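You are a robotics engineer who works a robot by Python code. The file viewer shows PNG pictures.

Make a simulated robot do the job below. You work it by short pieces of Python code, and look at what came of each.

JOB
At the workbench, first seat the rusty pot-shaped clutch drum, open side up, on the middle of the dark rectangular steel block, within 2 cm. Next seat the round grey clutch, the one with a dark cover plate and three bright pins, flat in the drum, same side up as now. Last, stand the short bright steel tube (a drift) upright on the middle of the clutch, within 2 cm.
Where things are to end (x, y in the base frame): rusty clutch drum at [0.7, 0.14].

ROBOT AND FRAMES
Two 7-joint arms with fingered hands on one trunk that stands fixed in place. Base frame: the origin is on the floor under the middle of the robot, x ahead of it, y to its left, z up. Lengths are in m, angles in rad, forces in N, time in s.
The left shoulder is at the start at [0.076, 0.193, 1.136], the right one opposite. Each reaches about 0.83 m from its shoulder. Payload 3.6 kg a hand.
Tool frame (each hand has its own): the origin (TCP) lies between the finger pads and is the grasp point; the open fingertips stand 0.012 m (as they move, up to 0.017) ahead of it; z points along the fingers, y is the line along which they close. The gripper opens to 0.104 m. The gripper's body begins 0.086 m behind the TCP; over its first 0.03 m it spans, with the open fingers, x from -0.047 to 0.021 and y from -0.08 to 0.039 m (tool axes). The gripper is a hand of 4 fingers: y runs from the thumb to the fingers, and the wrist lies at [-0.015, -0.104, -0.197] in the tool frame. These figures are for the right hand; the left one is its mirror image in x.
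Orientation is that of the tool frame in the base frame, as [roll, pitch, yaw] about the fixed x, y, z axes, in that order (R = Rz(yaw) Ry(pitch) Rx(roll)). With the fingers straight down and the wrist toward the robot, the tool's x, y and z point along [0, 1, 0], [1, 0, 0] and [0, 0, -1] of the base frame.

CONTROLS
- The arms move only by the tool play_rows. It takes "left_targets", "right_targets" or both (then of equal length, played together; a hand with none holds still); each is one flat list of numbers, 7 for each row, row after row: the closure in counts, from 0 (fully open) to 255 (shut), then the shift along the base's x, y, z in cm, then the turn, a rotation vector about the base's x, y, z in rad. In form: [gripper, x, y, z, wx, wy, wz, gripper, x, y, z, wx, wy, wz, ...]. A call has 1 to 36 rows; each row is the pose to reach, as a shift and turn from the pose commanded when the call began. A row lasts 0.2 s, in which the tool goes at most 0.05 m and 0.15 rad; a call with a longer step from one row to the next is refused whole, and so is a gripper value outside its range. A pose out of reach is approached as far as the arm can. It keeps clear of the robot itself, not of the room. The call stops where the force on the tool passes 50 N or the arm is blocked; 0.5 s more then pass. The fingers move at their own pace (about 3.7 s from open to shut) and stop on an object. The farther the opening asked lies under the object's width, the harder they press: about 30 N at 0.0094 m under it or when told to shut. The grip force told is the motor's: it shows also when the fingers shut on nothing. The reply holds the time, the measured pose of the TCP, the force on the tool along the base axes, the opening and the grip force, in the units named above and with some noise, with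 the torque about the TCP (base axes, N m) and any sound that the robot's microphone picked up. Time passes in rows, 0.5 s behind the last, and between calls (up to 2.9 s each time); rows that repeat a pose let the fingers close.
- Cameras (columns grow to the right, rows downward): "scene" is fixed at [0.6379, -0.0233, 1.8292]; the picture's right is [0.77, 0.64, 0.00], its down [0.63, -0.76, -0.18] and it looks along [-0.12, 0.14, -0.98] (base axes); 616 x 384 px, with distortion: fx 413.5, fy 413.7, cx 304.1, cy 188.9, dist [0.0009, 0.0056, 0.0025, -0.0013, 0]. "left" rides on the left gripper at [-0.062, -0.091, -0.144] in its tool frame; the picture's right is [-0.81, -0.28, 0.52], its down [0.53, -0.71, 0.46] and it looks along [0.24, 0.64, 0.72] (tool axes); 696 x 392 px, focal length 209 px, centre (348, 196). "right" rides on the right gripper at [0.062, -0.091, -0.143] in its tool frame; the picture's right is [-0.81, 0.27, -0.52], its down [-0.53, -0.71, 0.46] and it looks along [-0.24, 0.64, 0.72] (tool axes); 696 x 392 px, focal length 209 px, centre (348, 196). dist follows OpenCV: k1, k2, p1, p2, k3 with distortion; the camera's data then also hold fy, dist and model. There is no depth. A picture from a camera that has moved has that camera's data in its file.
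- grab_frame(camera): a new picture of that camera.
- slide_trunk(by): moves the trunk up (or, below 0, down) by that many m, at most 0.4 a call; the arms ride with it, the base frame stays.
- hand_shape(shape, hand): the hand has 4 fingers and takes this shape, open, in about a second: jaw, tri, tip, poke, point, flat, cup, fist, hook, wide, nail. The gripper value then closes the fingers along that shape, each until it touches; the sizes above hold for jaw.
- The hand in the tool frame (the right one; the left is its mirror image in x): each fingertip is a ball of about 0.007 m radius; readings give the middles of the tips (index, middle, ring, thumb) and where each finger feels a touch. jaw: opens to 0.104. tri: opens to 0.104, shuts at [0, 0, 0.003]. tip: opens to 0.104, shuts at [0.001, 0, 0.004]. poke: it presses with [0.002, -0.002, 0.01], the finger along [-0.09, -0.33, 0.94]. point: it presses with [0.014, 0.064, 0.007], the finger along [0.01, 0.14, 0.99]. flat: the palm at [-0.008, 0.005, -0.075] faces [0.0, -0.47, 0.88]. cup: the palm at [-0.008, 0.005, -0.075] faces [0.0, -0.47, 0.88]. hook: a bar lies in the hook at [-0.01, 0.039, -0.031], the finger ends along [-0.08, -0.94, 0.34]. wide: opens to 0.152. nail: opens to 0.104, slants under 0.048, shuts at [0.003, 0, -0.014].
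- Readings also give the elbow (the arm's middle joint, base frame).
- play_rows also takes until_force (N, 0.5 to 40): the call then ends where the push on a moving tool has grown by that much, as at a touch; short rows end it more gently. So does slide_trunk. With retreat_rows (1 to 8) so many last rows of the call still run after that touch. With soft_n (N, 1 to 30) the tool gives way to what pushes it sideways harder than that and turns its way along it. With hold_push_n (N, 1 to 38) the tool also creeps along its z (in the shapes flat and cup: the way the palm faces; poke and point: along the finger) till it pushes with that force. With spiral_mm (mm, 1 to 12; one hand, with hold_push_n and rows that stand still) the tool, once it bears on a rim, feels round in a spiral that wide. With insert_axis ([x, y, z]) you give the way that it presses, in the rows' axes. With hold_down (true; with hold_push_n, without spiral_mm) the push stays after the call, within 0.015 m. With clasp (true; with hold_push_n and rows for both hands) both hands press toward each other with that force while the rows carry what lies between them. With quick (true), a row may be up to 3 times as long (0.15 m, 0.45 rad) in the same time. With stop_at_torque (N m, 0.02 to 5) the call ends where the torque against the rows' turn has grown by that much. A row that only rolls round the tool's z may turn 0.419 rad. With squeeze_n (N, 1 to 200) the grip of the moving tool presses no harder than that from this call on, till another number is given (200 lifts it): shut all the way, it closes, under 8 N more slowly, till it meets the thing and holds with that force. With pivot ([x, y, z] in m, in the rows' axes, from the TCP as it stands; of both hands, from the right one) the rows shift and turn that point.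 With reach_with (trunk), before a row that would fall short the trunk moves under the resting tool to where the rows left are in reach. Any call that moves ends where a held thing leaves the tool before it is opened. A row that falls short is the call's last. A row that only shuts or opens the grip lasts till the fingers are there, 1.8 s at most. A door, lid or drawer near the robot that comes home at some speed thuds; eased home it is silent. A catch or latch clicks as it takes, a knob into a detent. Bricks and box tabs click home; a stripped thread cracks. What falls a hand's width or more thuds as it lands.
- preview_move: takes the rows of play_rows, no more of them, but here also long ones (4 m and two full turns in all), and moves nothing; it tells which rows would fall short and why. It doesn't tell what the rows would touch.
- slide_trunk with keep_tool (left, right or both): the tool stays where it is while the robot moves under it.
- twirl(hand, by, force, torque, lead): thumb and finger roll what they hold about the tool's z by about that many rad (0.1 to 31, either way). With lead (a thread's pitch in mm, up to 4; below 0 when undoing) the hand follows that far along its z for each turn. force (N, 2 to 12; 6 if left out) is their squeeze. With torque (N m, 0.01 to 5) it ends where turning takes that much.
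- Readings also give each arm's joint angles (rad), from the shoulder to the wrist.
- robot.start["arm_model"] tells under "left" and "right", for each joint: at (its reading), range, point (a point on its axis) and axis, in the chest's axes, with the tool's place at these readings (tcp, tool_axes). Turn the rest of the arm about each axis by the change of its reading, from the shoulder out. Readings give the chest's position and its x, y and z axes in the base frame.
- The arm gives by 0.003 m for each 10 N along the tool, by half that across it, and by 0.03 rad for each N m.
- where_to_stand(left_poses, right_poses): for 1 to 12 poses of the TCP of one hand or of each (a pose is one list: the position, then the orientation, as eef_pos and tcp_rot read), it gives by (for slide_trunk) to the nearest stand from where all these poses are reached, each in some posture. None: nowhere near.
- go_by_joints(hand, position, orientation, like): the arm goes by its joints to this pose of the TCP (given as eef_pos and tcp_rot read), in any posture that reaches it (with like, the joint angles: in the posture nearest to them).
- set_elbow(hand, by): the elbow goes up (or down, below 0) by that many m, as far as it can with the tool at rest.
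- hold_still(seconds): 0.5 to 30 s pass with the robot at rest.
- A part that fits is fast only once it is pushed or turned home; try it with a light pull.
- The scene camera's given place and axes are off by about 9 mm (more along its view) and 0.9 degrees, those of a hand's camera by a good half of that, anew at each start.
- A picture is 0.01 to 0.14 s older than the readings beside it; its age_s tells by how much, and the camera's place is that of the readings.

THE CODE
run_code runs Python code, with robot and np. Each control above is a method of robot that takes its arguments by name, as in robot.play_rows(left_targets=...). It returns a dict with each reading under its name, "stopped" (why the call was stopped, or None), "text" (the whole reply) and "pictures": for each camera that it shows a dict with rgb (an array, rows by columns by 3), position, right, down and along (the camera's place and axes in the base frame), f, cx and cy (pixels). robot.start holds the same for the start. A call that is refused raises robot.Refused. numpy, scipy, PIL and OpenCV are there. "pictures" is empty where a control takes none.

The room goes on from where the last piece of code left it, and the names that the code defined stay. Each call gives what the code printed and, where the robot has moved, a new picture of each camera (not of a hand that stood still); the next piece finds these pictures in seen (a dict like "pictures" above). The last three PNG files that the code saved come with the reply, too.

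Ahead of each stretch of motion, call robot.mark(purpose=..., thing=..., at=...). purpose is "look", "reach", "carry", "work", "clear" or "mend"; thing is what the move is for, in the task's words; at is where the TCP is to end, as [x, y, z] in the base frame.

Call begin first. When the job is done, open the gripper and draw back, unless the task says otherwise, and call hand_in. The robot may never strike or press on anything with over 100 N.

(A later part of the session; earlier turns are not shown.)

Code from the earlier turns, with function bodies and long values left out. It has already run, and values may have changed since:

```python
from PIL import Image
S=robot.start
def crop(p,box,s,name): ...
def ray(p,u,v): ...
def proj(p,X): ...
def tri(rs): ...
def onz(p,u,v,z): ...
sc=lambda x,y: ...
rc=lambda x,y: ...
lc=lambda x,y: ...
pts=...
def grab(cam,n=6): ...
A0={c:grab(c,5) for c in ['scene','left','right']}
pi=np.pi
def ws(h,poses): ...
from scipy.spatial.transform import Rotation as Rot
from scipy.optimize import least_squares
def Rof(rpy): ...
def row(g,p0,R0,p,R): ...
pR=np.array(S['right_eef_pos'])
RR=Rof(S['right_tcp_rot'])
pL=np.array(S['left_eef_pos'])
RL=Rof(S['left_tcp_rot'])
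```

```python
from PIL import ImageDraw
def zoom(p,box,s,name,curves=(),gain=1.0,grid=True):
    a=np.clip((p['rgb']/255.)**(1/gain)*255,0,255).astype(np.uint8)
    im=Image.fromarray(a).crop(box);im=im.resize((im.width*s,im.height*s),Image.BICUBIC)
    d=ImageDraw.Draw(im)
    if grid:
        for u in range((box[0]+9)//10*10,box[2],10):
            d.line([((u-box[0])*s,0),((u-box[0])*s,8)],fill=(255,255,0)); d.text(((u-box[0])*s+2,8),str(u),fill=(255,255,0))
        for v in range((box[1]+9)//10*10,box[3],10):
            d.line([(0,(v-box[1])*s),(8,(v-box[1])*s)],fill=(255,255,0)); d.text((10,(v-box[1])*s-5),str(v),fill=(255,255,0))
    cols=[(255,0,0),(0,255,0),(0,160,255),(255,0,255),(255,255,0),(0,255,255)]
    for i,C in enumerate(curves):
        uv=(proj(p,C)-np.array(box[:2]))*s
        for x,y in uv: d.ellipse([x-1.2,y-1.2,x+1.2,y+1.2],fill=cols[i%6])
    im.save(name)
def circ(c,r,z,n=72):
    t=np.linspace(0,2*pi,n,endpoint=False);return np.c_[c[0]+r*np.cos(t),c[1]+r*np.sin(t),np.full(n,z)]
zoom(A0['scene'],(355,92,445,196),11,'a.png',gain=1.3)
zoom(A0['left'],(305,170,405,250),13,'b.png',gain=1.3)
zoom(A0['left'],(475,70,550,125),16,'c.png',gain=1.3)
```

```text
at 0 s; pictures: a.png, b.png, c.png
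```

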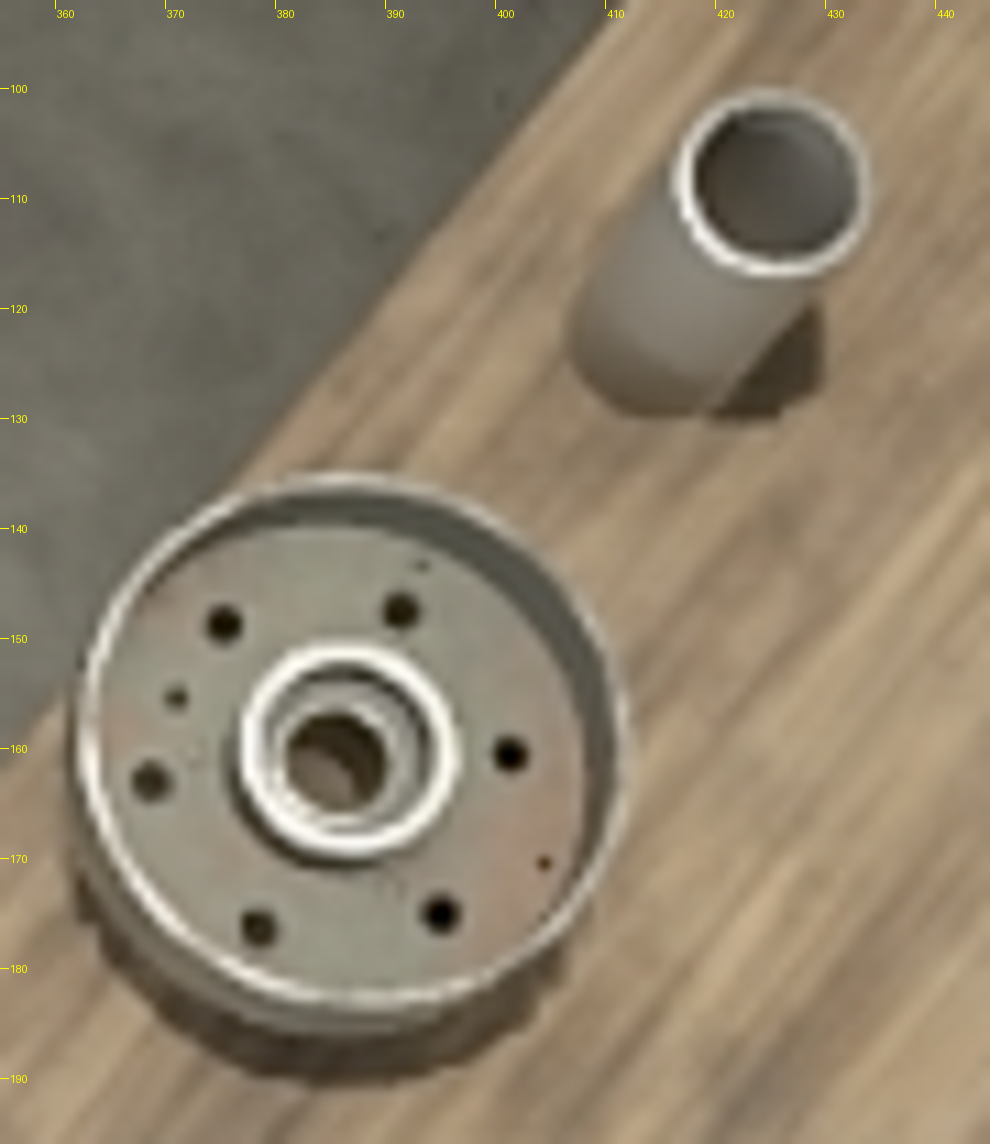

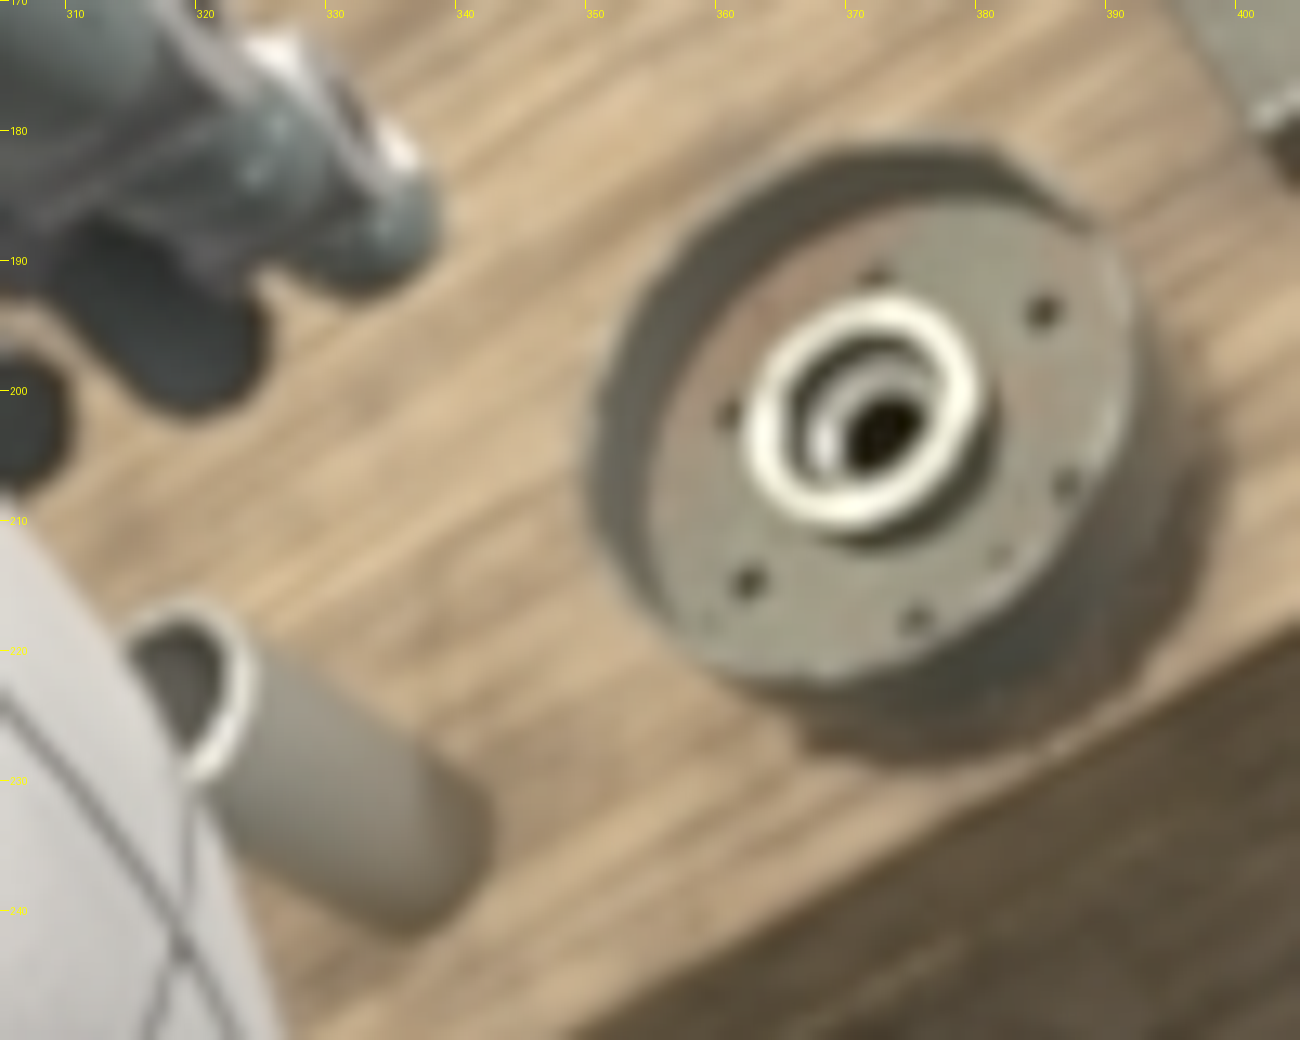

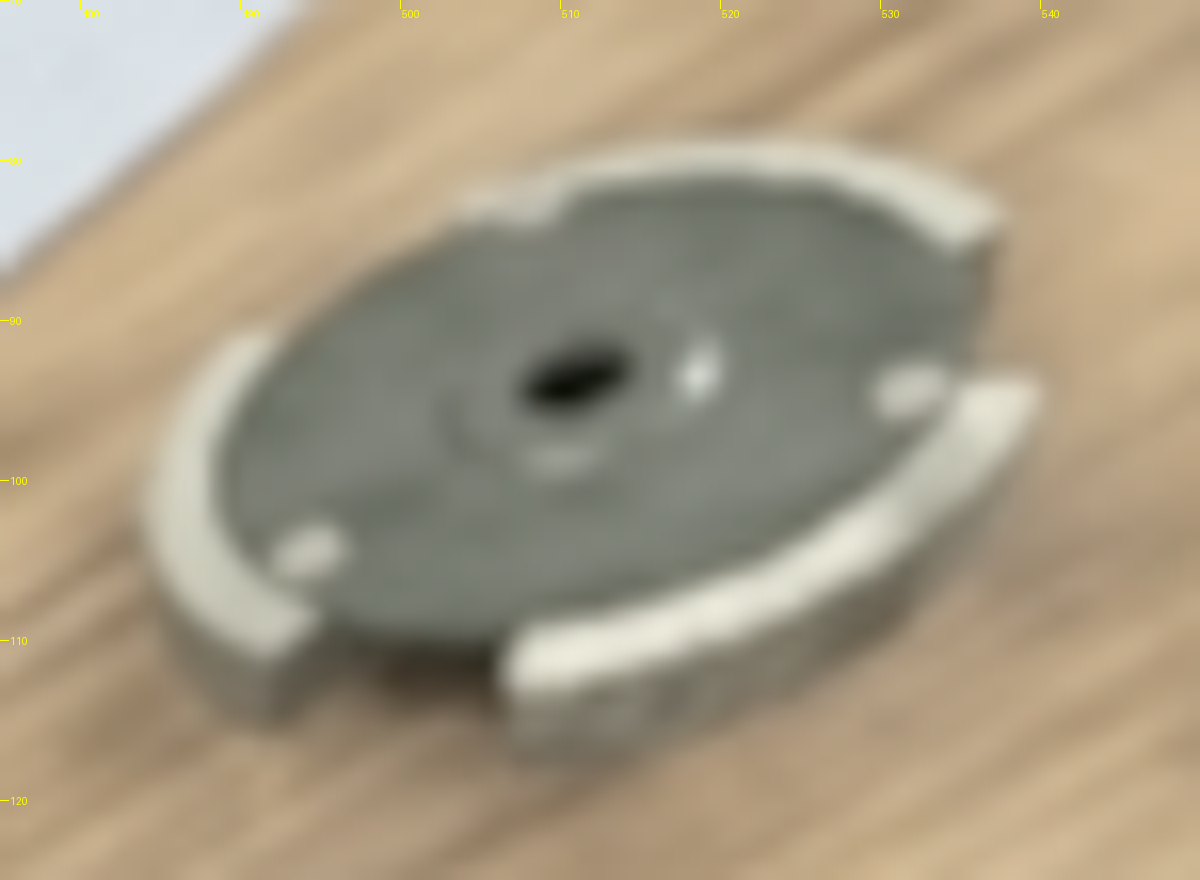

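```python
def Z(o,s,pts): return [(o[0]+x/s,o[1]+y/s) for x,y in pts]
FR={'s0':('scene',A0['scene']),'l0':('left',A0['left']),'r0':('right',A0['right'])}
sD=lambda p:Z((355,92),11,p); lD=lambda p:Z((305,170),13,p); rD=lambda p:Z((0,15),9,p)
sC=lambda p:Z((265,283),12,p); rC=lambda p:Z((280,165),12,p); lC=lambda p:Z((475,70),16,p)
H=lambda p:Z((0,0),2,p)
PT=[] # (name, frame, uv)
def addp(n,zname=None,**kw):
    for f,uv in kw.items(): PT.append((n,f,uv[0] if isinstance(uv,list) else uv))
    if zname is not None or n not in PZ: PZ[n]=zname
PZ={}
for k in 'ABCD': addp(k,'zb',s0=pts[k][0],r0=pts[k][1],l0=pts[k][2])
addp('h1','zf',s0=sD([(224,623)]),l0=lD([(917,620)]),r0=rD([(145,615)]))
addp('h2','zf',s0=sD([(401,611)]),l0=lD([(748,582)]),r0=rD([(165,415)]))
addp('h4','zf',s0=sD([(440,914)]),l0=lD([(877,277)]),r0=rD([(872,536)]))
addp('h5','zf',s0=sD([(258,929)]),l0=lD([(1043,311)]))
addp('h6','zf',s0=sD([(151,782)]),l0=lD([(1068,486)]))
addp('s3','zf',s0=sD([(544,863)]),r0=rD([(790,422)]))
addp('p1','zp',s0=sC([(556,257)]),r0=rC([(292,277)]),l0=lC([(308,550)]))
addp('p2','zp',s0=sC([(496,640)]),r0=rC([(645,315)]),l0=lC([(525,208)]))
addp('p3','zp',s0=sC([(211,394)]),r0=rC([(511,605)]),l0=lC([(910,391)]))
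addp('ch',None,s0=sC([(422,430)]),r0=rC([(490,397)]),l0=lC([(577,378)]))
addp('c1','zt',s0=H([(722,633)]),l0=lc(803,226),r0=rc(1207,600))
addp('c2','zt',s0=H([(847,705)]),l0=lc(624,151),r0=rc(1263,452))
addp('fun',None,s0=H([(1205,559)]),l0=lc(78,221))
addp('spot','z0',s0=H([(567,484)]),l0=H([(1010,546)]),r0=H([(389,608)]))
# circles: (frame, cx, cy, r, z, points)
CI=[('s0','d','rrim','zrim',sD([(340,478),(88,740),(622,740),(370,998),(200,523),(140,885),(240,970),(540,935),(560,570),(480,512)])),
('r0','d','rrim','zrim',rD([(150,130),(500,165),(800,290),(1000,450),(1030,530),(950,650),(780,715),(500,718),(250,688),(50,625)])),
('l0','d','rrim','zrim',lD([(900,135),(700,215),(590,450),(660,625),(830,675),(1000,600),(1130,380),(1080,200)])),
('r0','d','rout','zwb',rD([(1088,680),(1000,805),(850,858),(650,876),(400,850),(200,800),(50,735)])),
('r0','d','rin','zf',rD([(20,345),(300,300),(600,335),(850,430),(1000,545)])),
('s0','d','rin','zf',sD([(320,525),(500,585),(585,760),(200,555)])),
('l0','d','rin','zf',lD([(950,195),(780,250),(670,400),(647,510)])),
('s0','d','rhub','zhub',sD([(345,652),(250,745),(445,755),(350,848)])),
('l0','d','rhub','zhub',lD([(890,312),(765,435),(962,385),(835,510)])),
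('r0','d','rhub','zhub',rD([(243,430),(405,367),(712,508),(570,581)])),
('s0','c','rc','zs',sC([(395,141),(250,200),(142,420),(570,178),(680,300),(710,430),(686,548),(192,606),(300,703),(430,732),(560,688)])),
('r0','c','rc','zs',rC([(200,283),(290,185),(400,152),(510,175),(655,287),(720,400),(733,490),(692,608),(202,462),(280,585),(400,660),(545,686)])),
('l0','c','rc','zs',lC([(250,335),(175,420),(148,510),(190,600),(265,655),(515,690),(700,655),(900,550),(1040,390),(1003,212),(900,160),(750,138),(600,160)])),
('r0','c','rc','zsb',rC([(170,330),(172,500),(260,640),(400,715),(500,722)])),
('l0','c','rc','zsb',lC([(270,725),(530,765),(700,735)])),
('s0','t','rt','ztt',sD([(770,87),(672,180),(876,188),(778,279)])),
('s0','t','rt','zt',sD([(567,330),(590,385),(650,416),(700,410)])),
('l0','t','rt','ztt',lD([(185,597),(255,680),(235,745),(200,782)])),
('l0','t','rt','zt',lD([(495,820),(470,900),(410,940)]))]
VERT=[('A','zt','r0',rc(580,500)),('D','zt','r0',rc(890,680)),('C','zt','r0',rc(998,582)),('A','zt','l0',lc(574,622)),('D','zt','l0',lc(808,480))]
V=dict(zb=.906,zf=.915,zp=.9,zt=.88,z0=0.,dx=.632,dy=.295,cx=.704,cy=-.11,tx=.62,ty=.41,rrim=.055,zrim=.935,rout=.056,zwb=.91,rin=.054,rhub=.022,zhub=.926,rc=.053,zs=.897,zsb=.882,rt=.02,ztt=.96)
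for n in PZ:
    X,_=tri([ray(FR[f][1],*uv) for m,f,uv in PT if m==n]);V[n+'_x'],V[n+'_y']=X[:2]
    if PZ[n] is None: V[n+'_z']=X[2]
for c in ['scene','left','right']:
    for i in range(6): V[c+str(i)]=0.
def fix(cam,p,V):
    e=np.array([V[cam+str(i)] for i in range(6)])
    M=np.c_[p['right'],p['down'],p['along']];U,_,Wt=np.linalg.svd(M);M=U@Wt
    q=dict(p);q['position']=np.array(p['position'])+M@e[:3];M=M@Rot.from_rotvec(e[3:]).as_matrix()
    q['right'],q['down'],q['along']=M.T;return q
EXTRA=[]
def resid(V):
    F={k:fix(c,p,V) for k,(c,p) in FR.items()};r=[]
    for n,f,uv in PT:
        X=[V[n+'_x'],V[n+'_y'],V[PZ[n] or n+'_z']];r+=list((proj(F[f],X)[0]-uv)/0.4)
    for n,z,f,uv in VERT:
        r+=list((proj(F[f],[V[n+'_x'],V[n+'_y'],V[z]])[0]-uv)/0.6)
    for f,c,rr,z,ps in CI:
        C=np.array([V[c+'x'],V[c+'y'],V[z]])
        for uv in ps:
            X=onz(F[f],*uv,V[z]);d=(X-C)/np.linalg.norm(X-C);Y=C+d*V[rr];t=np.array([-d[1],d[0],0])
            a,b=proj(F[f],[Y,Y+1e-4*t]);t2=(b-a)/np.linalg.norm(b-a);e=np.array(uv)-a
            r.append((e[0]*t2[1]-e[1]*t2[0])/0.5)
    for c,(sp,sr) in dict(scene=([.005,.005,.008],.009),left=([.003]*3,.0055),right=([.003]*3,.0055)).items():
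        r+=[V[c+str(i)]/sp[i] for i in range(3)]+[V[c+str(i)]/sr for i in range(3,6)]
    r+=[V['z0']/.002,(V['rout']+V['rin']-2*V['rrim'])/.0005]
    for g in EXTRA: r+=list(g(V,F))
    return np.array(r)
def solve(show=None):
    ks=list(V);s=least_squares(lambda x:resid(dict(zip(ks,x))),[V[k] for k in ks],loss='soft_l1',x_scale=0.01)
    V.update(zip(ks,s.x));sd=np.sqrt(np.diag(np.linalg.pinv(s.jac.T@s.jac)))
    print('rms',np.sqrt(np.mean(s.fun**2)),'max',np.abs(s.fun).max())
    print('  '.join(f'{k}={V[k]:.4f}({e*1000:.1f})' for k,e in zip(ks,sd) if (show is None and '_' not in k) or (show and k in show)))
solve()
print('block',np.mean([[V[k+'_x'],V[k+'_y']] for k in 'ABCD'],0),[(round(V[k+'_x'],4),round(V[k+'_y'],4)) for k in 'ABCD'],V['ch_z'])
for h,f in [('left','l0'),('right','r0')]:
    T=np.array(S[h+'_eef_pos'])+Rof(S[h+'_tcp_rot']).apply(S[h+'_fingertips'])
    print(h,proj(fix(h,FR[f][1],V),T),proj(fix('scene',A0['scene'],V),T))
```

```text
rms 0.6687882627194227 max 3.0280145331601225
zb=0.9049(4.3)  zf=0.9069(4.3)  zp=0.9003(4.3)  zt=0.8787(4.5)  z0=0.0001(2.0)  dx=0.6313(3.7)  dy=0.2924(3.9)  cx=0.7012(4.4)  cy=-0.1108(3.8)  tx=0.6274(3.8)  ty=0.4305(4.8)  rrim=0.0564(0.6)  zrim=0.9309(4.1)  rout=0.0579(0.8)  zwb=0.9043(4.4)  rin=0.0547(0.7)  rhub=0.0209(0.3)  zhub=0.9230(4.2)  rc=0.0524(0.5)  zs=0.8940(4.3)  zsb=0.8778(4.5)  rt=0.0211(0.5)  ztt=0.9656(4.1)  scene0=-0.0058(4.3)  scene1=-0.0032(3.8)  scene2=-0.0220(6.6)  scene3=0.0071(3.5)  scene4=0.0097(4.5)  scene5=0.0049(5.4)  left0=0.0016(3.1)  left1=0.0022(3.3)  left2=0.0011(2.5)  left3=-0.0030(3.7)  left4=0.0085(5.1)  left5=-0.0077(4.2)  right0=0.0009(2.7)  right1=-0.0036(3.4)  right2=0.0010(2.4)  right3=-0.0093(4.9)  right4=-0.0003(3.4)  right5=-0.0016(4.0)
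block [0.6951 0.1363] [(np.float64(0.6526), np.float64(0.2024)), (np.float64(0.7382), np.float64(0.2017)), (np.float64(0.7372), np.float64(0.0703)), (np.float64(0.6526), np.float64(0.0707))] 0.9006116494656724
left [[333.0783 182.9973]
 [320.0414 191.3717]
 [305.7616 197.5035]
 [363.9842 303.0282]] [[337.2396  74.7382]
 [343.9705  68.108 ]
 [350.2655  60.4484]
 [287.0466  32.403 ]]
right [[357.5167 187.3548]
 [369.869  195.9869]
 [385.5318 202.909 ]
 [322.9394 310.7071]] [[252.3078 285.4268]
 [246.4276 293.3314]
 [239.3354 301.4846]
 [200.28   245.6288]]
at 0 s; pictures: none, as the robot has not moved
```

```python
def pv(h,p,R):
    p0,R0=(pR,RR) if h=='right' else (pL,RL)
    t=robot.preview_move(**{h+'_targets':row(0,p0,R0,p,R)})['text'].split('\n')[0]
    return 'ok' if t.startswith('every') else t[35:200]
Rd=lambda y: Rof([pi,0,pi/2+y])
for y in [0.3,0.45,0.6,0.7]:
    for e in [0,0.01,0.02,0.03]:
        print(y,e,pv('right',[0.696+e*0.88,0.137+e*0.47,0.965],Rd(y)))
print(pv('right',[0.696,0.137,1.0],Rd(0.45)))
print(pv('right',[0.70,-0.105,0.89],Rd(0.7)))
print(pv('left',[0.631,0.288,0.917],Rd(0)),pv('left',[0.627,0.43,0.94],Rd(0.2)),pv('left',[0.696,0.137,1.08],Rd(0)))
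```

```text
0.3 0 ok
0.3 0.01 (row 1: joint 2 at its end (1 is at the shoulder); short by 0.007 m and 0.0 rad; no clear posture reaches the last pose from here; it does with the tool turned by [0
0.3 0.02 (row 1: joint 2 at its end (1 is at the shoulder); short by 0.02 m and 0.017 rad; no clear posture reaches the last pose from here; it does with the tool turned by [
0.3 0.03 (row 1: the arm is stretched; short by 0.031 m and 0.035 rad; no clear posture reaches the last pose from here; it does with the tool turned by [0.471, -0.244, 0.0] 
0.45 0 ok
0.45 0.01 (row 1: joint 7 at its end (1 is at the shoulder); short by 0.008 m and 0.017 rad; no clear posture reaches the last pose from here; it does with the tool turned by 
0.45 0.02 (row 1: joint 2, 7 at its end (1 is at the shoulder); short by 0.02 m and 0.035 rad; no clear posture reaches the last pose from here; it does with the tool turned b
0.45 0.03 (row 1: the arm is stretched; short by 0.031 m and 0.035 rad; no clear posture reaches the last pose from here; it does with the tool turned by [0.227, -0.471, 0.0] 
0.6 0 (row 1: joint 7 at its end (1 is at the shoulder); short by 0.007 m and 0.017 rad; another posture of the arm reaches the last pose; with reach_with the robot looks 
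0.6 0.01 (row 1: joint 7 at its end (1 is at the shoulder); short by 0.019 m and 0.035 rad; no clear posture reaches the last pose from here; it does with the tool turned by 
0.6 0.02 (row 1: joint 7 at its end (1 is at the shoulder); short by 0.03 m and 0.052 rad; no clear posture reaches the last pose from here; it does with the tool turned by [
0.6 0.03 (row 1: joint 7 at its end (1 is at the shoulder); short by 0.038 m and 0.07 rad; no clear posture reaches the last pose from here; it does with the tool turned by [
0.7 0 (row 1: joint 7 at its end (1 is at the shoulder); short by 0.023 m and 0.052 rad; another posture of the arm reaches the last pose; with reach_with the robot looks 
0.7 0.01 (row 1: joint 7 at its end (1 is at the shoulder); short by 0.033 m and 0.07 rad; no clear posture reaches the last pose from here; it does with the tool turned by [
0.7 0.02 (row 1: joint 7 at its end (1 is at the shoulder); short by 0.043 m and 0.087 rad; no clear posture reaches the last pose from here; it does with the tool turned by 
0.7 0.03 (row 1: joint 7 at its end (1 is at the shoulder); short by 0.052 m and 0.105 rad; no clear posture reaches the last pose from here; it does with the tool turned by 
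ok
(row 1: joint 7 at its end (1 is at the shoulder); short by 0.045 m and 0.122 rad; another posture of the arm reaches the last pose; with reach_with the robot looks 
ok ok ok
at 0 s; pictures: scene
```

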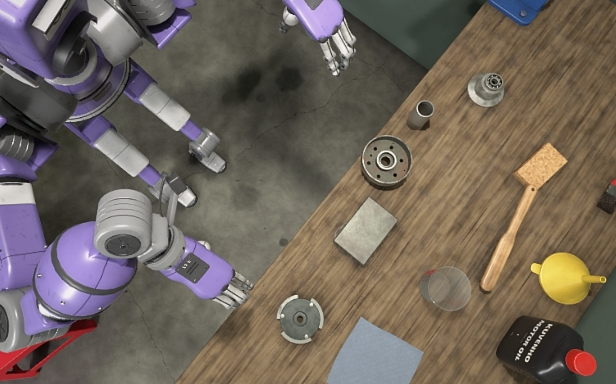

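```python
for y in [-0.2,-0.3,-0.45,-0.6,-0.7,-0.8]:
    for e in [0,0.01,0.02,0.03]:
        print(y,e,pv('left',[0.701+e*0.9,-0.111-e*0.44,0.893],Rd(y)))
```

```text
-0.2 0 row 1: the arm would meet the other arm; short by 0.031 m and 0.017 rad; the last pose is in reach with the trunk moved by -0.1 m; with reach_with the robot looks fo
-0.2 0.01 row 1: the arm would meet the other arm; short by 0.037 m and 0.017 rad; the last pose is in reach with the trunk moved by -0.1 m; with reach_with the robot looks fo
-0.2 0.02 row 1: the arm would meet the other arm; short by 0.041 m and 0.017 rad; the last pose is in reach with the trunk moved by -0.1 m; with reach_with the robot looks fo
-0.2 0.03 row 1: the arm would meet the other arm; short by 0.043 m and 0.017 rad; no clear posture reaches the last pose from here; it does with the tool turned by [-0.105, -
-0.3 0 row 1: the arm would meet the other arm; short by 0.012 m and 0.0 rad; the last pose is in reach with the trunk moved by -0.1 m; with reach_with the robot looks for 
-0.3 0.01 row 1: the arm would meet the other arm; short by 0.013 m and 0.0 rad; the last pose is in reach with the trunk moved by -0.05 m; with reach_with the robot looks for
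-0.3 0.02 row 1: the arm is stretched; short by 0.011 m and 0.0 rad; the last pose is in reach with the trunk moved by -0.05 m; with reach_with the robot looks for a place fro
-0.3 0.03 row 1: joint 2 at its end (1 is at the shoulder); short by 0.022 m and 0.017 rad; the last pose is in reach with the trunk moved by -0.2 m; with reach_with the robot
-0.45 0 ok
-0.45 0.01 ok
-0.45 0.02 row 1: the arm is stretched; short by 0.011 m and 0.0 rad; the last pose is in reach with the trunk moved by -0.05 m; with reach_with the robot looks for a place fro
-0.45 0.03 row 1: the arm is stretched; short by 0.023 m and 0.017 rad; the last pose is in reach with the trunk moved by -0.15 m; with reach_with the robot looks for a place f
-0.6 0 ok
-0.6 0.01 row 1: the arm is stretched; short by 0.003 m and 0.0 rad; the last pose is in reach with the trunk moved by -0.05 m; with reach_with the robot looks for a place fro
-0.6 0.02 row 1: the arm is stretched; short by 0.015 m and 0.017 rad; the last pose is in reach with the trunk moved by -0.1 m; with reach_with the robot looks for a place fr
-0.6 0.03 row 1: the arm is stretched; short by 0.028 m and 0.035 rad; no clear posture reaches the last pose from here; it does with the tool turned by [0.105, -0.506, 0.0] r
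-0.7 0 ok
-0.7 0.01 row 1: the arm is stretched; short by 0.009 m and 0.017 rad; the last pose is in reach with the trunk moved by -0.05 m; with reach_with the robot looks for a place f
-0.7 0.02 row 1: the arm is stretched; short by 0.021 m and 0.017 rad; the last pose is in reach with the trunk moved by -0.15 m; with reach_with the robot looks for a place f
-0.7 0.03 row 1: the arm is stretched; short by 0.033 m and 0.035 rad; no clear posture reaches the last pose from here; it does with the tool turned by [0.052, -0.524, 0.0] r
-0.8 0 ok
-0.8 0.01 row 1: the arm is stretched; short by 0.015 m and 0.017 rad; the last pose is in reach with the trunk moved by -0.1 m; with reach_with the robot looks for a place fr
-0.8 0.02 row 1: the arm is stretched; short by 0.027 m and 0.035 rad; the last pose is in reach with the trunk moved by -0.2 m; with reach_with the robot looks for a place fr
-0.8 0.03 row 1: the arm is stretched; short by 0.038 m and 0.052 rad; no clear posture reaches the last pose from here; it does with the tool turned by [0.0, -0.524, 0.0] rad
at 0 s; pictures: scene
```

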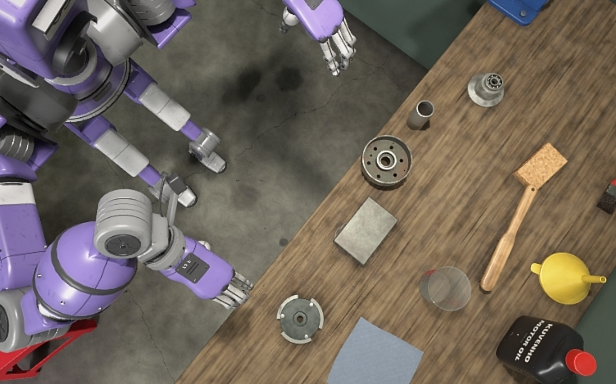

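```python
from scipy.interpolate import PchipInterpolator
CMD={}
def sync(r,hs=('left','right')):
    for h in hs: CMD[h]=[np.array(r[h+'_eef_pos']),Rof(r[h+'_tcp_rot'])]
def path(h,wps,R=None,n=None,step=0.03,rstep=0.1):
    p0,R0=CMD[h];R=R0 if R is None else R
    W=np.array([p0]+[np.array(w,float) for w in wps]);s=np.r_[0,np.cumsum(np.linalg.norm(np.diff(W,axis=0),axis=1)+1e-9)]
    rv=(R*R0.inv()).as_rotvec()
    if n is None: n=max(2,int(np.ceil(1.5*max(s[-1]/step,np.linalg.norm(rv)/rstep))))
    t=np.arange(1,n+1)/n;e=3*t**2-2*t**3
    P=PchipInterpolator(s,W)(e*s[-1])
    return [(P[i],Rot.from_rotvec(rv*e[i])*R0) for i in range(n)]
def rows(h,poses,g):
    gs=np.broadcast_to(g,len(poses));return [float(x) for (p,R),gi in zip(poses,gs) for x in row(gi,*CMD[h],p,R)]
def show(r,h='left'):
    print('stopped:',r['stopped'],'| t',r.get('time'))
    for k in ['eef_pos','tcp_rot','contact_force','moment','finger_gap','gripper_force','fingertips','joint angles']: print(' ',k,r.get(h+'_'+k))
def play(L=None,gL=0,Rr=None,gR=0,**kw):
    a={}
    if L: a['left_targets']=rows('left',L,gL)
    if Rr: a['right_targets']=rows('right',Rr,gR)
    t=robot.preview_move(**a)['text']
    if not t.startswith('every row'): print(t); raise RuntimeError('preview')
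    r=robot.play_rows(**a,**kw)
    if L: CMD['left']=list(L[-1])
    if Rr: CMD['right']=list(Rr[-1])
    if r['stopped']: sync(r,['left'] if not Rr else ['left','right'])
    return r
robot.mark(purpose='reach',thing='rusty clutch drum',at=[0.631,0.288,0.917])
r=robot.slide_trunk(by=-0.1);print(r['text'])
r=robot.hand_shape(shape='wide',hand='left');sync(r)
r=play(path('left',[[0.56,0.283,1.06],[0.631,0.288,0.98]],Rd(0),step=0.04));print(r['text'])
```

```text
time: 1.7
left_eef_pos: [0.4159, 0.2722, 1.0999]
left_tcp_rot: [3.14, 0.0, 1.571]
left_contact_force: [0.9, -0.1, 0.0]
left_moment: [0.02, 0.0, -0.02]
left_finger_gap: 0.1035
left_gripper_force: 0.1
left_shape: jaw
left_fingertips: [[-0.006, 0.0581, 0.0035], [0.0113, 0.0593, 0.0041], [0.0276, 0.0598, 0.0003], [0.0001, -0.0582, 0.0014]]
left_joint angles: [2.33, 1.138, -0.705, 2.098, 1.585, -2.012, 0.871]
left_elbow: [0.2367, 0.4696, 1.0849]
right_eef_pos: [0.5263, -0.107, 1.0082]
right_tcp_rot: [-3.14, 0.002, 1.569]
right_contact_force: [-0.1, 0.2, -0.3]
right_moment: [0.02, 0.02, 0.01]
right_finger_gap: 0.1038
right_gripper_force: 0.1
right_shape: jaw
right_fingertips: [[0.0058, 0.0585, 0.0033], [-0.011, 0.0592, 0.0043], [-0.0285, 0.0589, -0.0006], [0.0001, -0.0582, 0.0019]]
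right_joint angles: [2.227, 0.663, -1.042, 1.991, -1.969, 1.859, -2.0]
right_elbow: [0.354, -0.3643, 1.0631]
trunk travel left (down, up): [-0.27, 0.266]
chest position: [0.0751, -0.0004, 1.0535]
chest axes: [[0.8115, 0.0, -0.5843], [0.0, 1.0, 0.0], [0.5843, 0.0, 0.8115]]
time: 5.0
left_eef_pos: [0.6313, 0.2872, 0.9817]
left_tcp_rot: [-3.14, 0.0, 1.571]
left_contact_force: [-0.9, -0.3, 0.2]
left_moment: [0.0, 0.0, 0.0]
left_finger_gap: 0.1521
left_gripper_force: 0.1
left_shape: wide
left_fingertips: [[-0.0055, 0.083, -0.0149], [0.0113, 0.0835, -0.013], [0.0281, 0.0838, -0.0168], [0.0005, -0.0839, -0.0152]]
left_joint angles: [2.18, 0.934, -1.1, 1.557, 1.197, -1.485, 0.548]
left_elbow: [0.3012, 0.4261, 1.0523]
right_eef_pos: [0.5278, -0.108, 1.0085]
right_tcp_rot: [-3.14, 0.002, 1.569]
right_contact_force: [0.6, 1.0, 0.0]
right_moment: [-0.03, -0.02, 0.01]
right_finger_gap: 0.1038
right_gripper_force: 0.0
right_shape: jaw
right_fingertips: [[0.0058, 0.0585, 0.0033], [-0.011, 0.0592, 0.0043], [-0.0285, 0.0589, -0.0006], [0.0001, -0.0582, 0.0019]]
right_joint angles: [2.225, 0.663, -1.044, 1.991, -1.97, 1.859, -2.0]
right_elbow: [0.354, -0.3643, 1.0631]
left joints allow a turn about the tool's z of: [1.396, -2.094]
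trunk travel left (down, up): [-0.27, 0.266]
chest position: [0.0753, -0.0003, 1.0537]
chest axes: [[0.8115, 0.0, -0.5843], [0.0, 1.0, -0.0001], [0.5843, 0.0, 0.8115]]
at 5 s; pictures: scene, right, left
```

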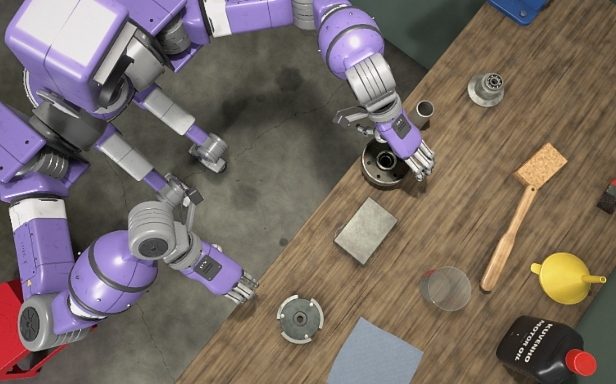

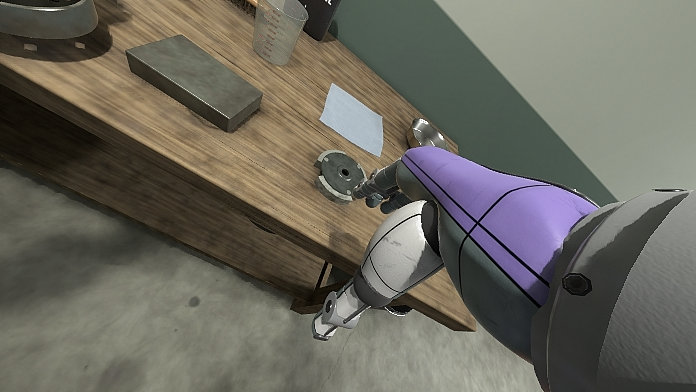

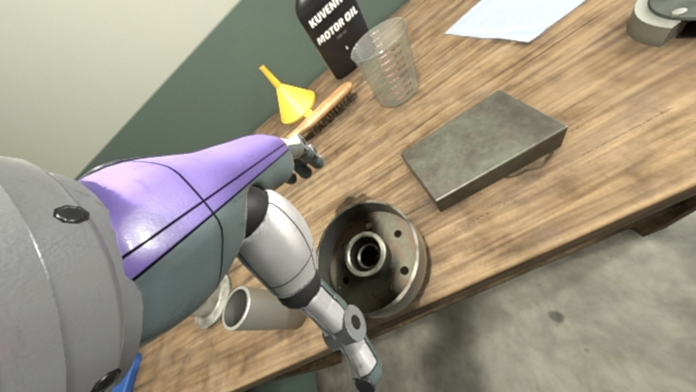

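```python
FR['l1']=('left',grab('left',4));FR['r1']=('right',grab('right',4))
FX=lambda f: fix(*FR[f],V)
def drumc(c=None,dz=0):
    c=(V['dx'],V['dy']) if c is None else c
    return [circ(c,V['rrim'],V['zrim']+dz),circ(c,V['rhub'],V['zhub']+dz,36),circ(c,V['rin'],V['zf']+dz)]
blockp=lambda:[np.array([[V[k+'_x'],V[k+'_y'],V[z]] for k in 'ABCD' for z in ['zb','zt']])]
tubec=lambda:[circ((V['tx'],V['ty']),V['rt'],V[z],36) for z in ['zt','ztt']]
zoom(FX('l1'),(210,185,440,345),6,'a.png',drumc()+tubec(),gain=1.5)
zoom(FX('l1'),(390,0,696,220),4,'b.png',blockp(),gain=1.2)
zoom(FX('r1'),(110,20,400,220),5,'c.png',blockp()+[circ((V['cx'],V['cy']),V['rc'],V['zs'])],gain=1.3)
```

```text
at 5 s; pictures: a.png, b.png, c.png
```

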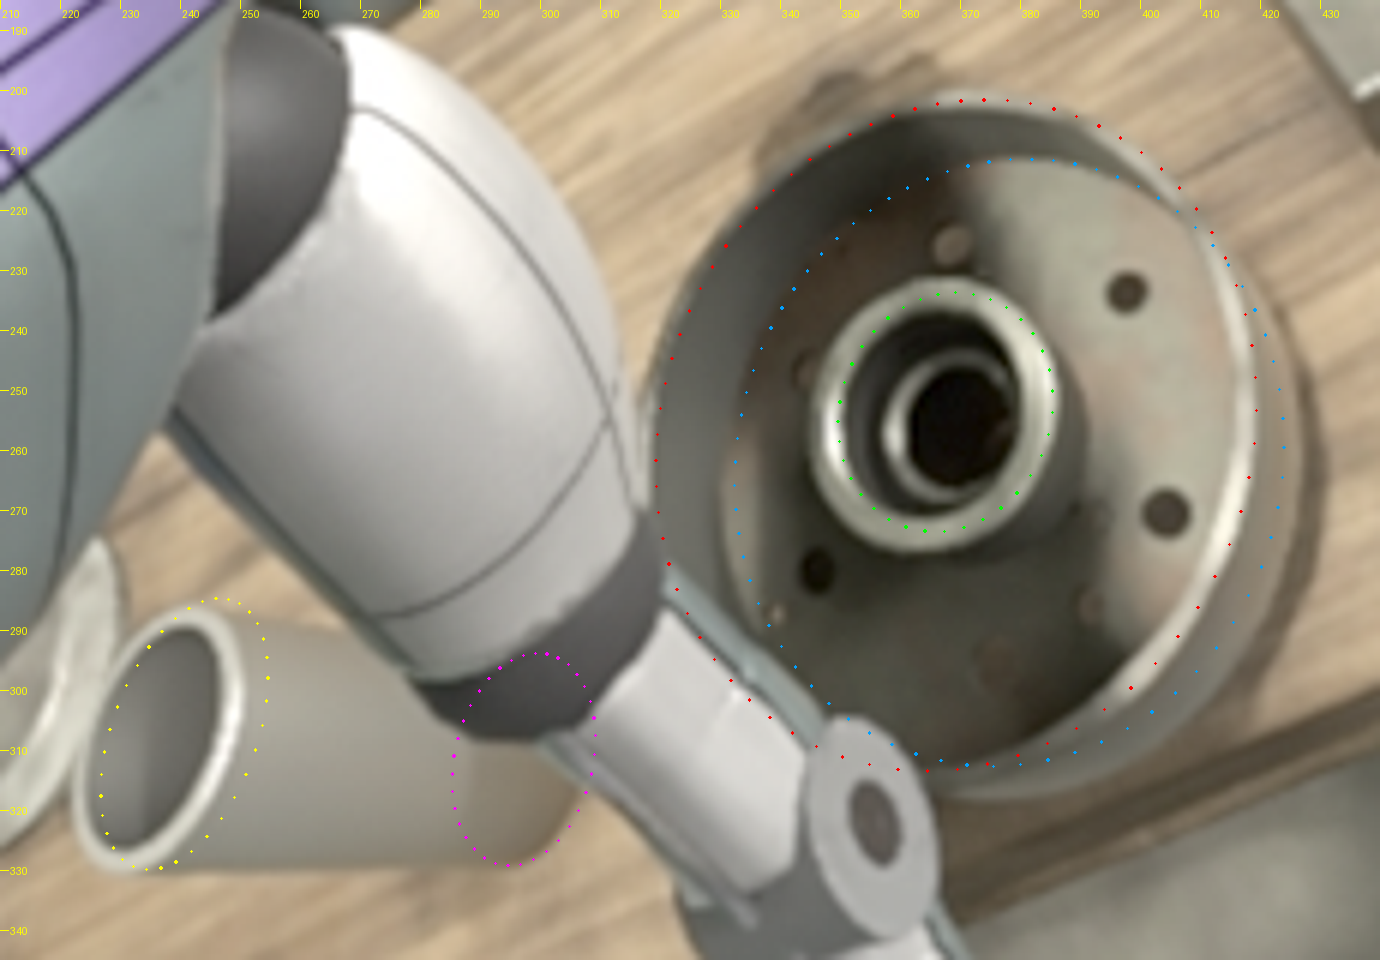

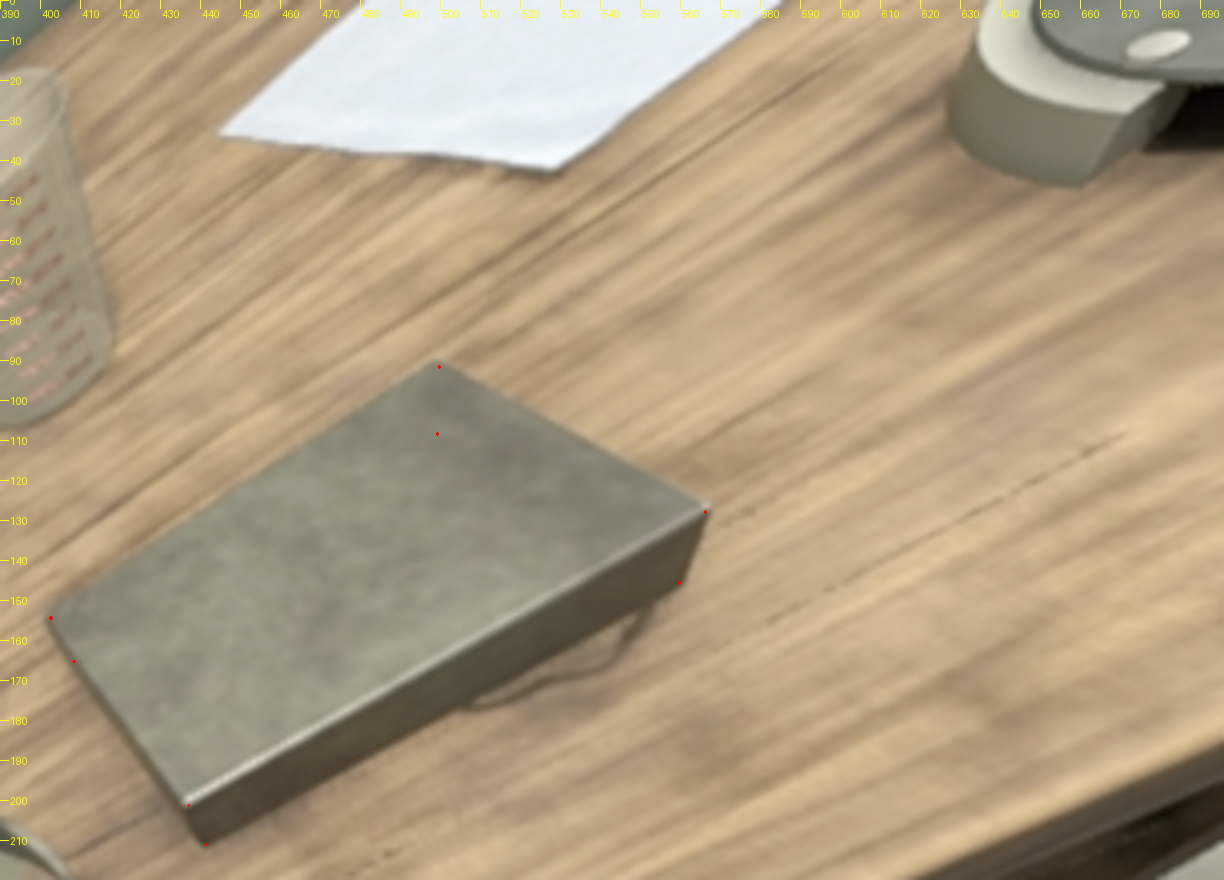

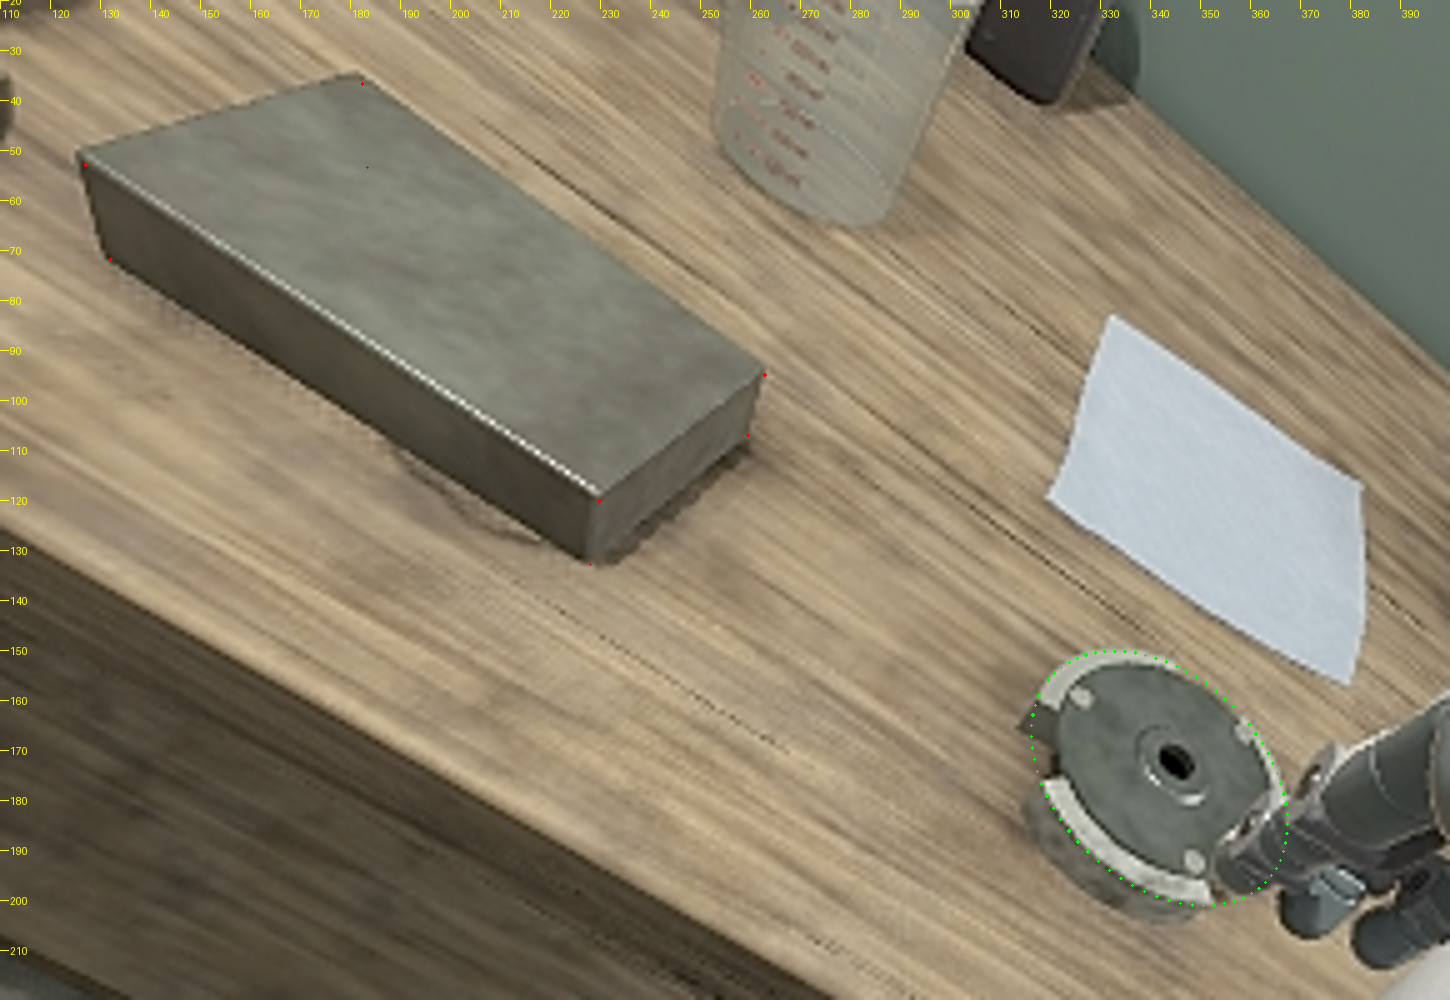

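```python
a=lambda p:Z((210,185),6,p); b=lambda p:Z((390,0),4,p); c=lambda p:Z((110,20),5,p)
addp('h5',l1=a([(1127,292)]));addp('h6',l1=a([(1166,513)]));addp('h2',l1=a([(818,570)]));addp('h4',l1=a([(952,243)]))
addp('A',l1=b([(185,803)]),r1=c([(77,153)]));addp('B',l1=b([(45,617)]),r1=c([(358,71)]));addp('C',l1=b([(438,359)]),r1=c([(765,368)]));addp('D',l1=b([(711,507)]),r1=c([(598,494)]))
addp('c1',l1=b([(555,172)]),r1=c([(1046,497)]));addp('c2',l1=b([(217,134)]),r1=c([(1111,313)]))
addp('p1',l1=b([(1158,44)]),r1=c([(1080,697)]));addp('p3',r1=c([(1195,860)]));addp('p2',r1=c([(1244,731)]));addp('ch',r1=c([(1177,762)]))
addp('spot',l1=(555.5,316.5),r1=(194.5,301))
VERT+=[('A','zt','l1',b([(205,846)])[0]),('D','zt','l1',b([(684,584)])[0]),('A','zt','r1',c([(104,257)])[0]),('D','zt','r1',c([(590,563)])[0])]
CI+=[('l1','d','rrim','zrim',a([(980,100),(1100,132),(1200,225),(1245,400),(1222,540),(1140,680),(1020,758),(647,420),(690,285),(770,187),(860,125)])),
('l1','d','rhub','zhub',a([(950,293),(1037,385),(1005,485),(915,534),(830,420),(865,335)])),
('l1','d','rin','zf',a([(1020,156),(1130,182),(722,480),(735,570)])),
('l1','d','rout','zwb',a([(1303,450),(1270,600),(1180,725),(1050,795)])),
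('l1','t','rt','ztt',a([(195,605),(245,700),(215,800),(125,872),(72,790),(110,675)])),
('l1','t','rt','zt',a([(575,790),(540,848),(500,866)])),
('l1','c','rc','zs',b([(978,40),(1020,92),(1128,113)])),('l1','c','rc','zsb',b([(947,110),(990,165),(1080,187)])),
('r1','c','rc','zs',c([(1036,702),(1070,658),(1120,649),(1172,659),(1042,785),(1080,850),(1140,893),(1207,905),(1280,780)])),
('r1','c','rc','zsb',c([(1016,727),(1022,815),(1070,880),(1150,922)]))]
solve()
BC=np.mean([[V[k+'_x'],V[k+'_y']] for k in 'ABCD'],0);print('block',BC,V['ch_z'])
```

```text
rms 0.8080326901459975 max 2.973814309094015
zb=0.9124(2.5)  zf=0.9133(2.6)  zp=0.9064(2.5)  zt=0.8857(2.5)  z0=-0.0002(2.0)  dx=0.6314(2.8)  dy=0.2928(2.8)  cx=0.6996(2.8)  cy=-0.1057(2.8)  tx=0.6280(2.9)  ty=0.4300(2.9)  rrim=0.0560(0.2)  zrim=0.9373(2.5)  rout=0.0576(0.4)  zwb=0.9111(2.7)  rin=0.0546(0.4)  rhub=0.0205(0.2)  zhub=0.9296(2.6)  rc=0.0517(0.2)  zs=0.9008(2.5)  zsb=0.8836(2.5)  rt=0.0207(0.3)  ztt=0.9724(2.6)  scene0=-0.0135(4.1)  scene1=-0.0060(3.2)  scene2=-0.0161(2.8)  scene3=0.0066(2.6)  scene4=0.0204(2.8)  scene5=0.0046(2.4)  left0=0.0019(3.2)  left1=0.0003(2.4)  left2=0.0005(2.2)  left3=-0.0013(1.0)  left4=0.0019(1.0)  left5=-0.0056(2.5)  right0=-0.0000(2.2)  right1=-0.0062(3.5)  right2=0.0007(2.2)  right3=-0.0048(2.0)  right4=-0.0020(2.0)  right5=0.0012(2.4)
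block [0.6941 0.1384] 0.9065537694358912
at 5 s; pictures: none, as the robot has not moved
```

```python
robot.mark(purpose='reach',thing='rusty clutch drum',at=[0.6315,0.2885,0.922])
P=path('left',[[0.6315,0.2885,0.922]],n=5)
r=play(P+[P[-1]]*2,[5,10,15,20,25,255,255],squeeze_n=30);print(r['text'])
```

```text
time: 10.6
left_eef_pos: [0.6297, 0.288, 0.9211]
left_tcp_rot: [3.136, -0.004, 1.568]
left_contact_force: [-0.5, 0.2, 4.4]
left_mean force: [1.48, -0.68, 3.16]
left_moment: [0.08, -0.15, -0.06]
left_finger_gap: 0.0065
left_gripper_force: 29.8
left_shape: wide
left_fingertips: [[-0.0083, -0.0009, 0.0004], [0.0113, 0.0136, 0.004], [0.0272, 0.0058, -0.0026], [0.0002, 0.0082, -0.0053]]
left_touch: [-, [0.0086, 0.011, 0.0061], [0.0249, 0.0014, -0.0021], [0.0004, 0.0087, -0.0044]]
left_joint angles: [2.044, 0.983, -1.112, 1.637, 1.134, -1.367, 0.593]
left_elbow: [0.283, 0.4408, 1.0239]
right_eef_pos: [0.5276, -0.1079, 1.0086]
right_tcp_rot: [-3.14, 0.002, 1.569]
right_contact_force: [-0.8, 0.5, -0.4]
right_mean force: [-0.07, 0.05, 0.2]
right_moment: [-0.04, 0.03, -0.02]
right_finger_gap: 0.1038
right_gripper_force: 0.1
right_shape: jaw
right_fingertips: [[0.0058, 0.0585, 0.0033], [-0.011, 0.0592, 0.0043], [-0.0285, 0.0589, -0.0006], [0.0001, -0.0582, 0.0019]]
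right_joint angles: [2.225, 0.663, -1.044, 1.991, -1.97, 1.859, -2.0]
right_elbow: [0.354, -0.3643, 1.0631]
left joints allow a turn about the tool's z of: [1.571, -2.269]
trunk travel left (down, up): [-0.27, 0.266]
chest position: [0.075, -0.0002, 1.0538]
chest axes: [[0.8117, -0.0001, -0.5841], [0.0, 1.0, -0.0002], [0.5841, 0.0002, 0.8117]]
at 11 s; pictures: scene, left
```

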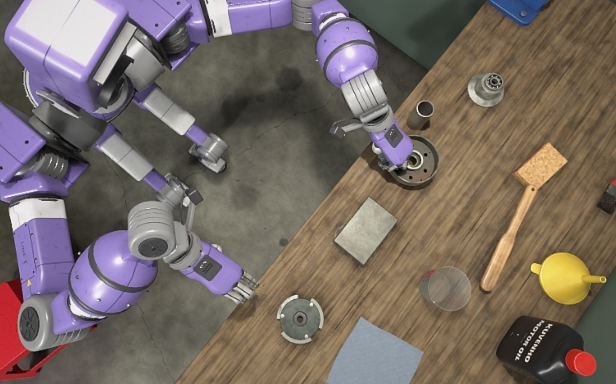

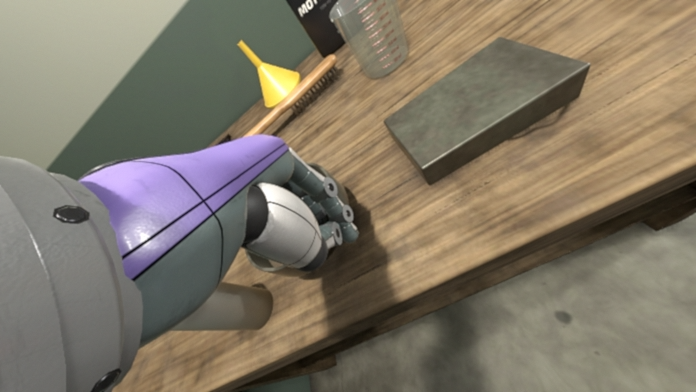

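```python
FR2={c:grab(c,4) for c in ['scene','left','right']}
G={c:fix(c,FR2[c],V) for c in FR2}
def tips(r,h='left'): return np.array(r[h+'_eef_pos'])+Rof(r[h+'_tcp_rot']).apply(r[h+'_fingertips'])
T=tips(r);print(T)
zoom(G['scene'],(355,90,455,200),10,'a.png',drumc()[:1]+[T]+tubec(),gain=1.4)
zoom(G['left'],(190,130,400,340),5,'b.png',drumc()[:1]+[T]+tubec(),gain=1.5)
zoom(G['right'],(0,0,260,140),5,'c.png',drumc()[:1]+[T],gain=1.4)
```

```text
[[0.6288 0.2797 0.9207]
 [0.6434 0.2993 0.9172]
 [0.6356 0.3152 0.9238]
 [0.6379 0.2882 0.9264]]
at 11 s; pictures: a.png, b.png, c.png
```

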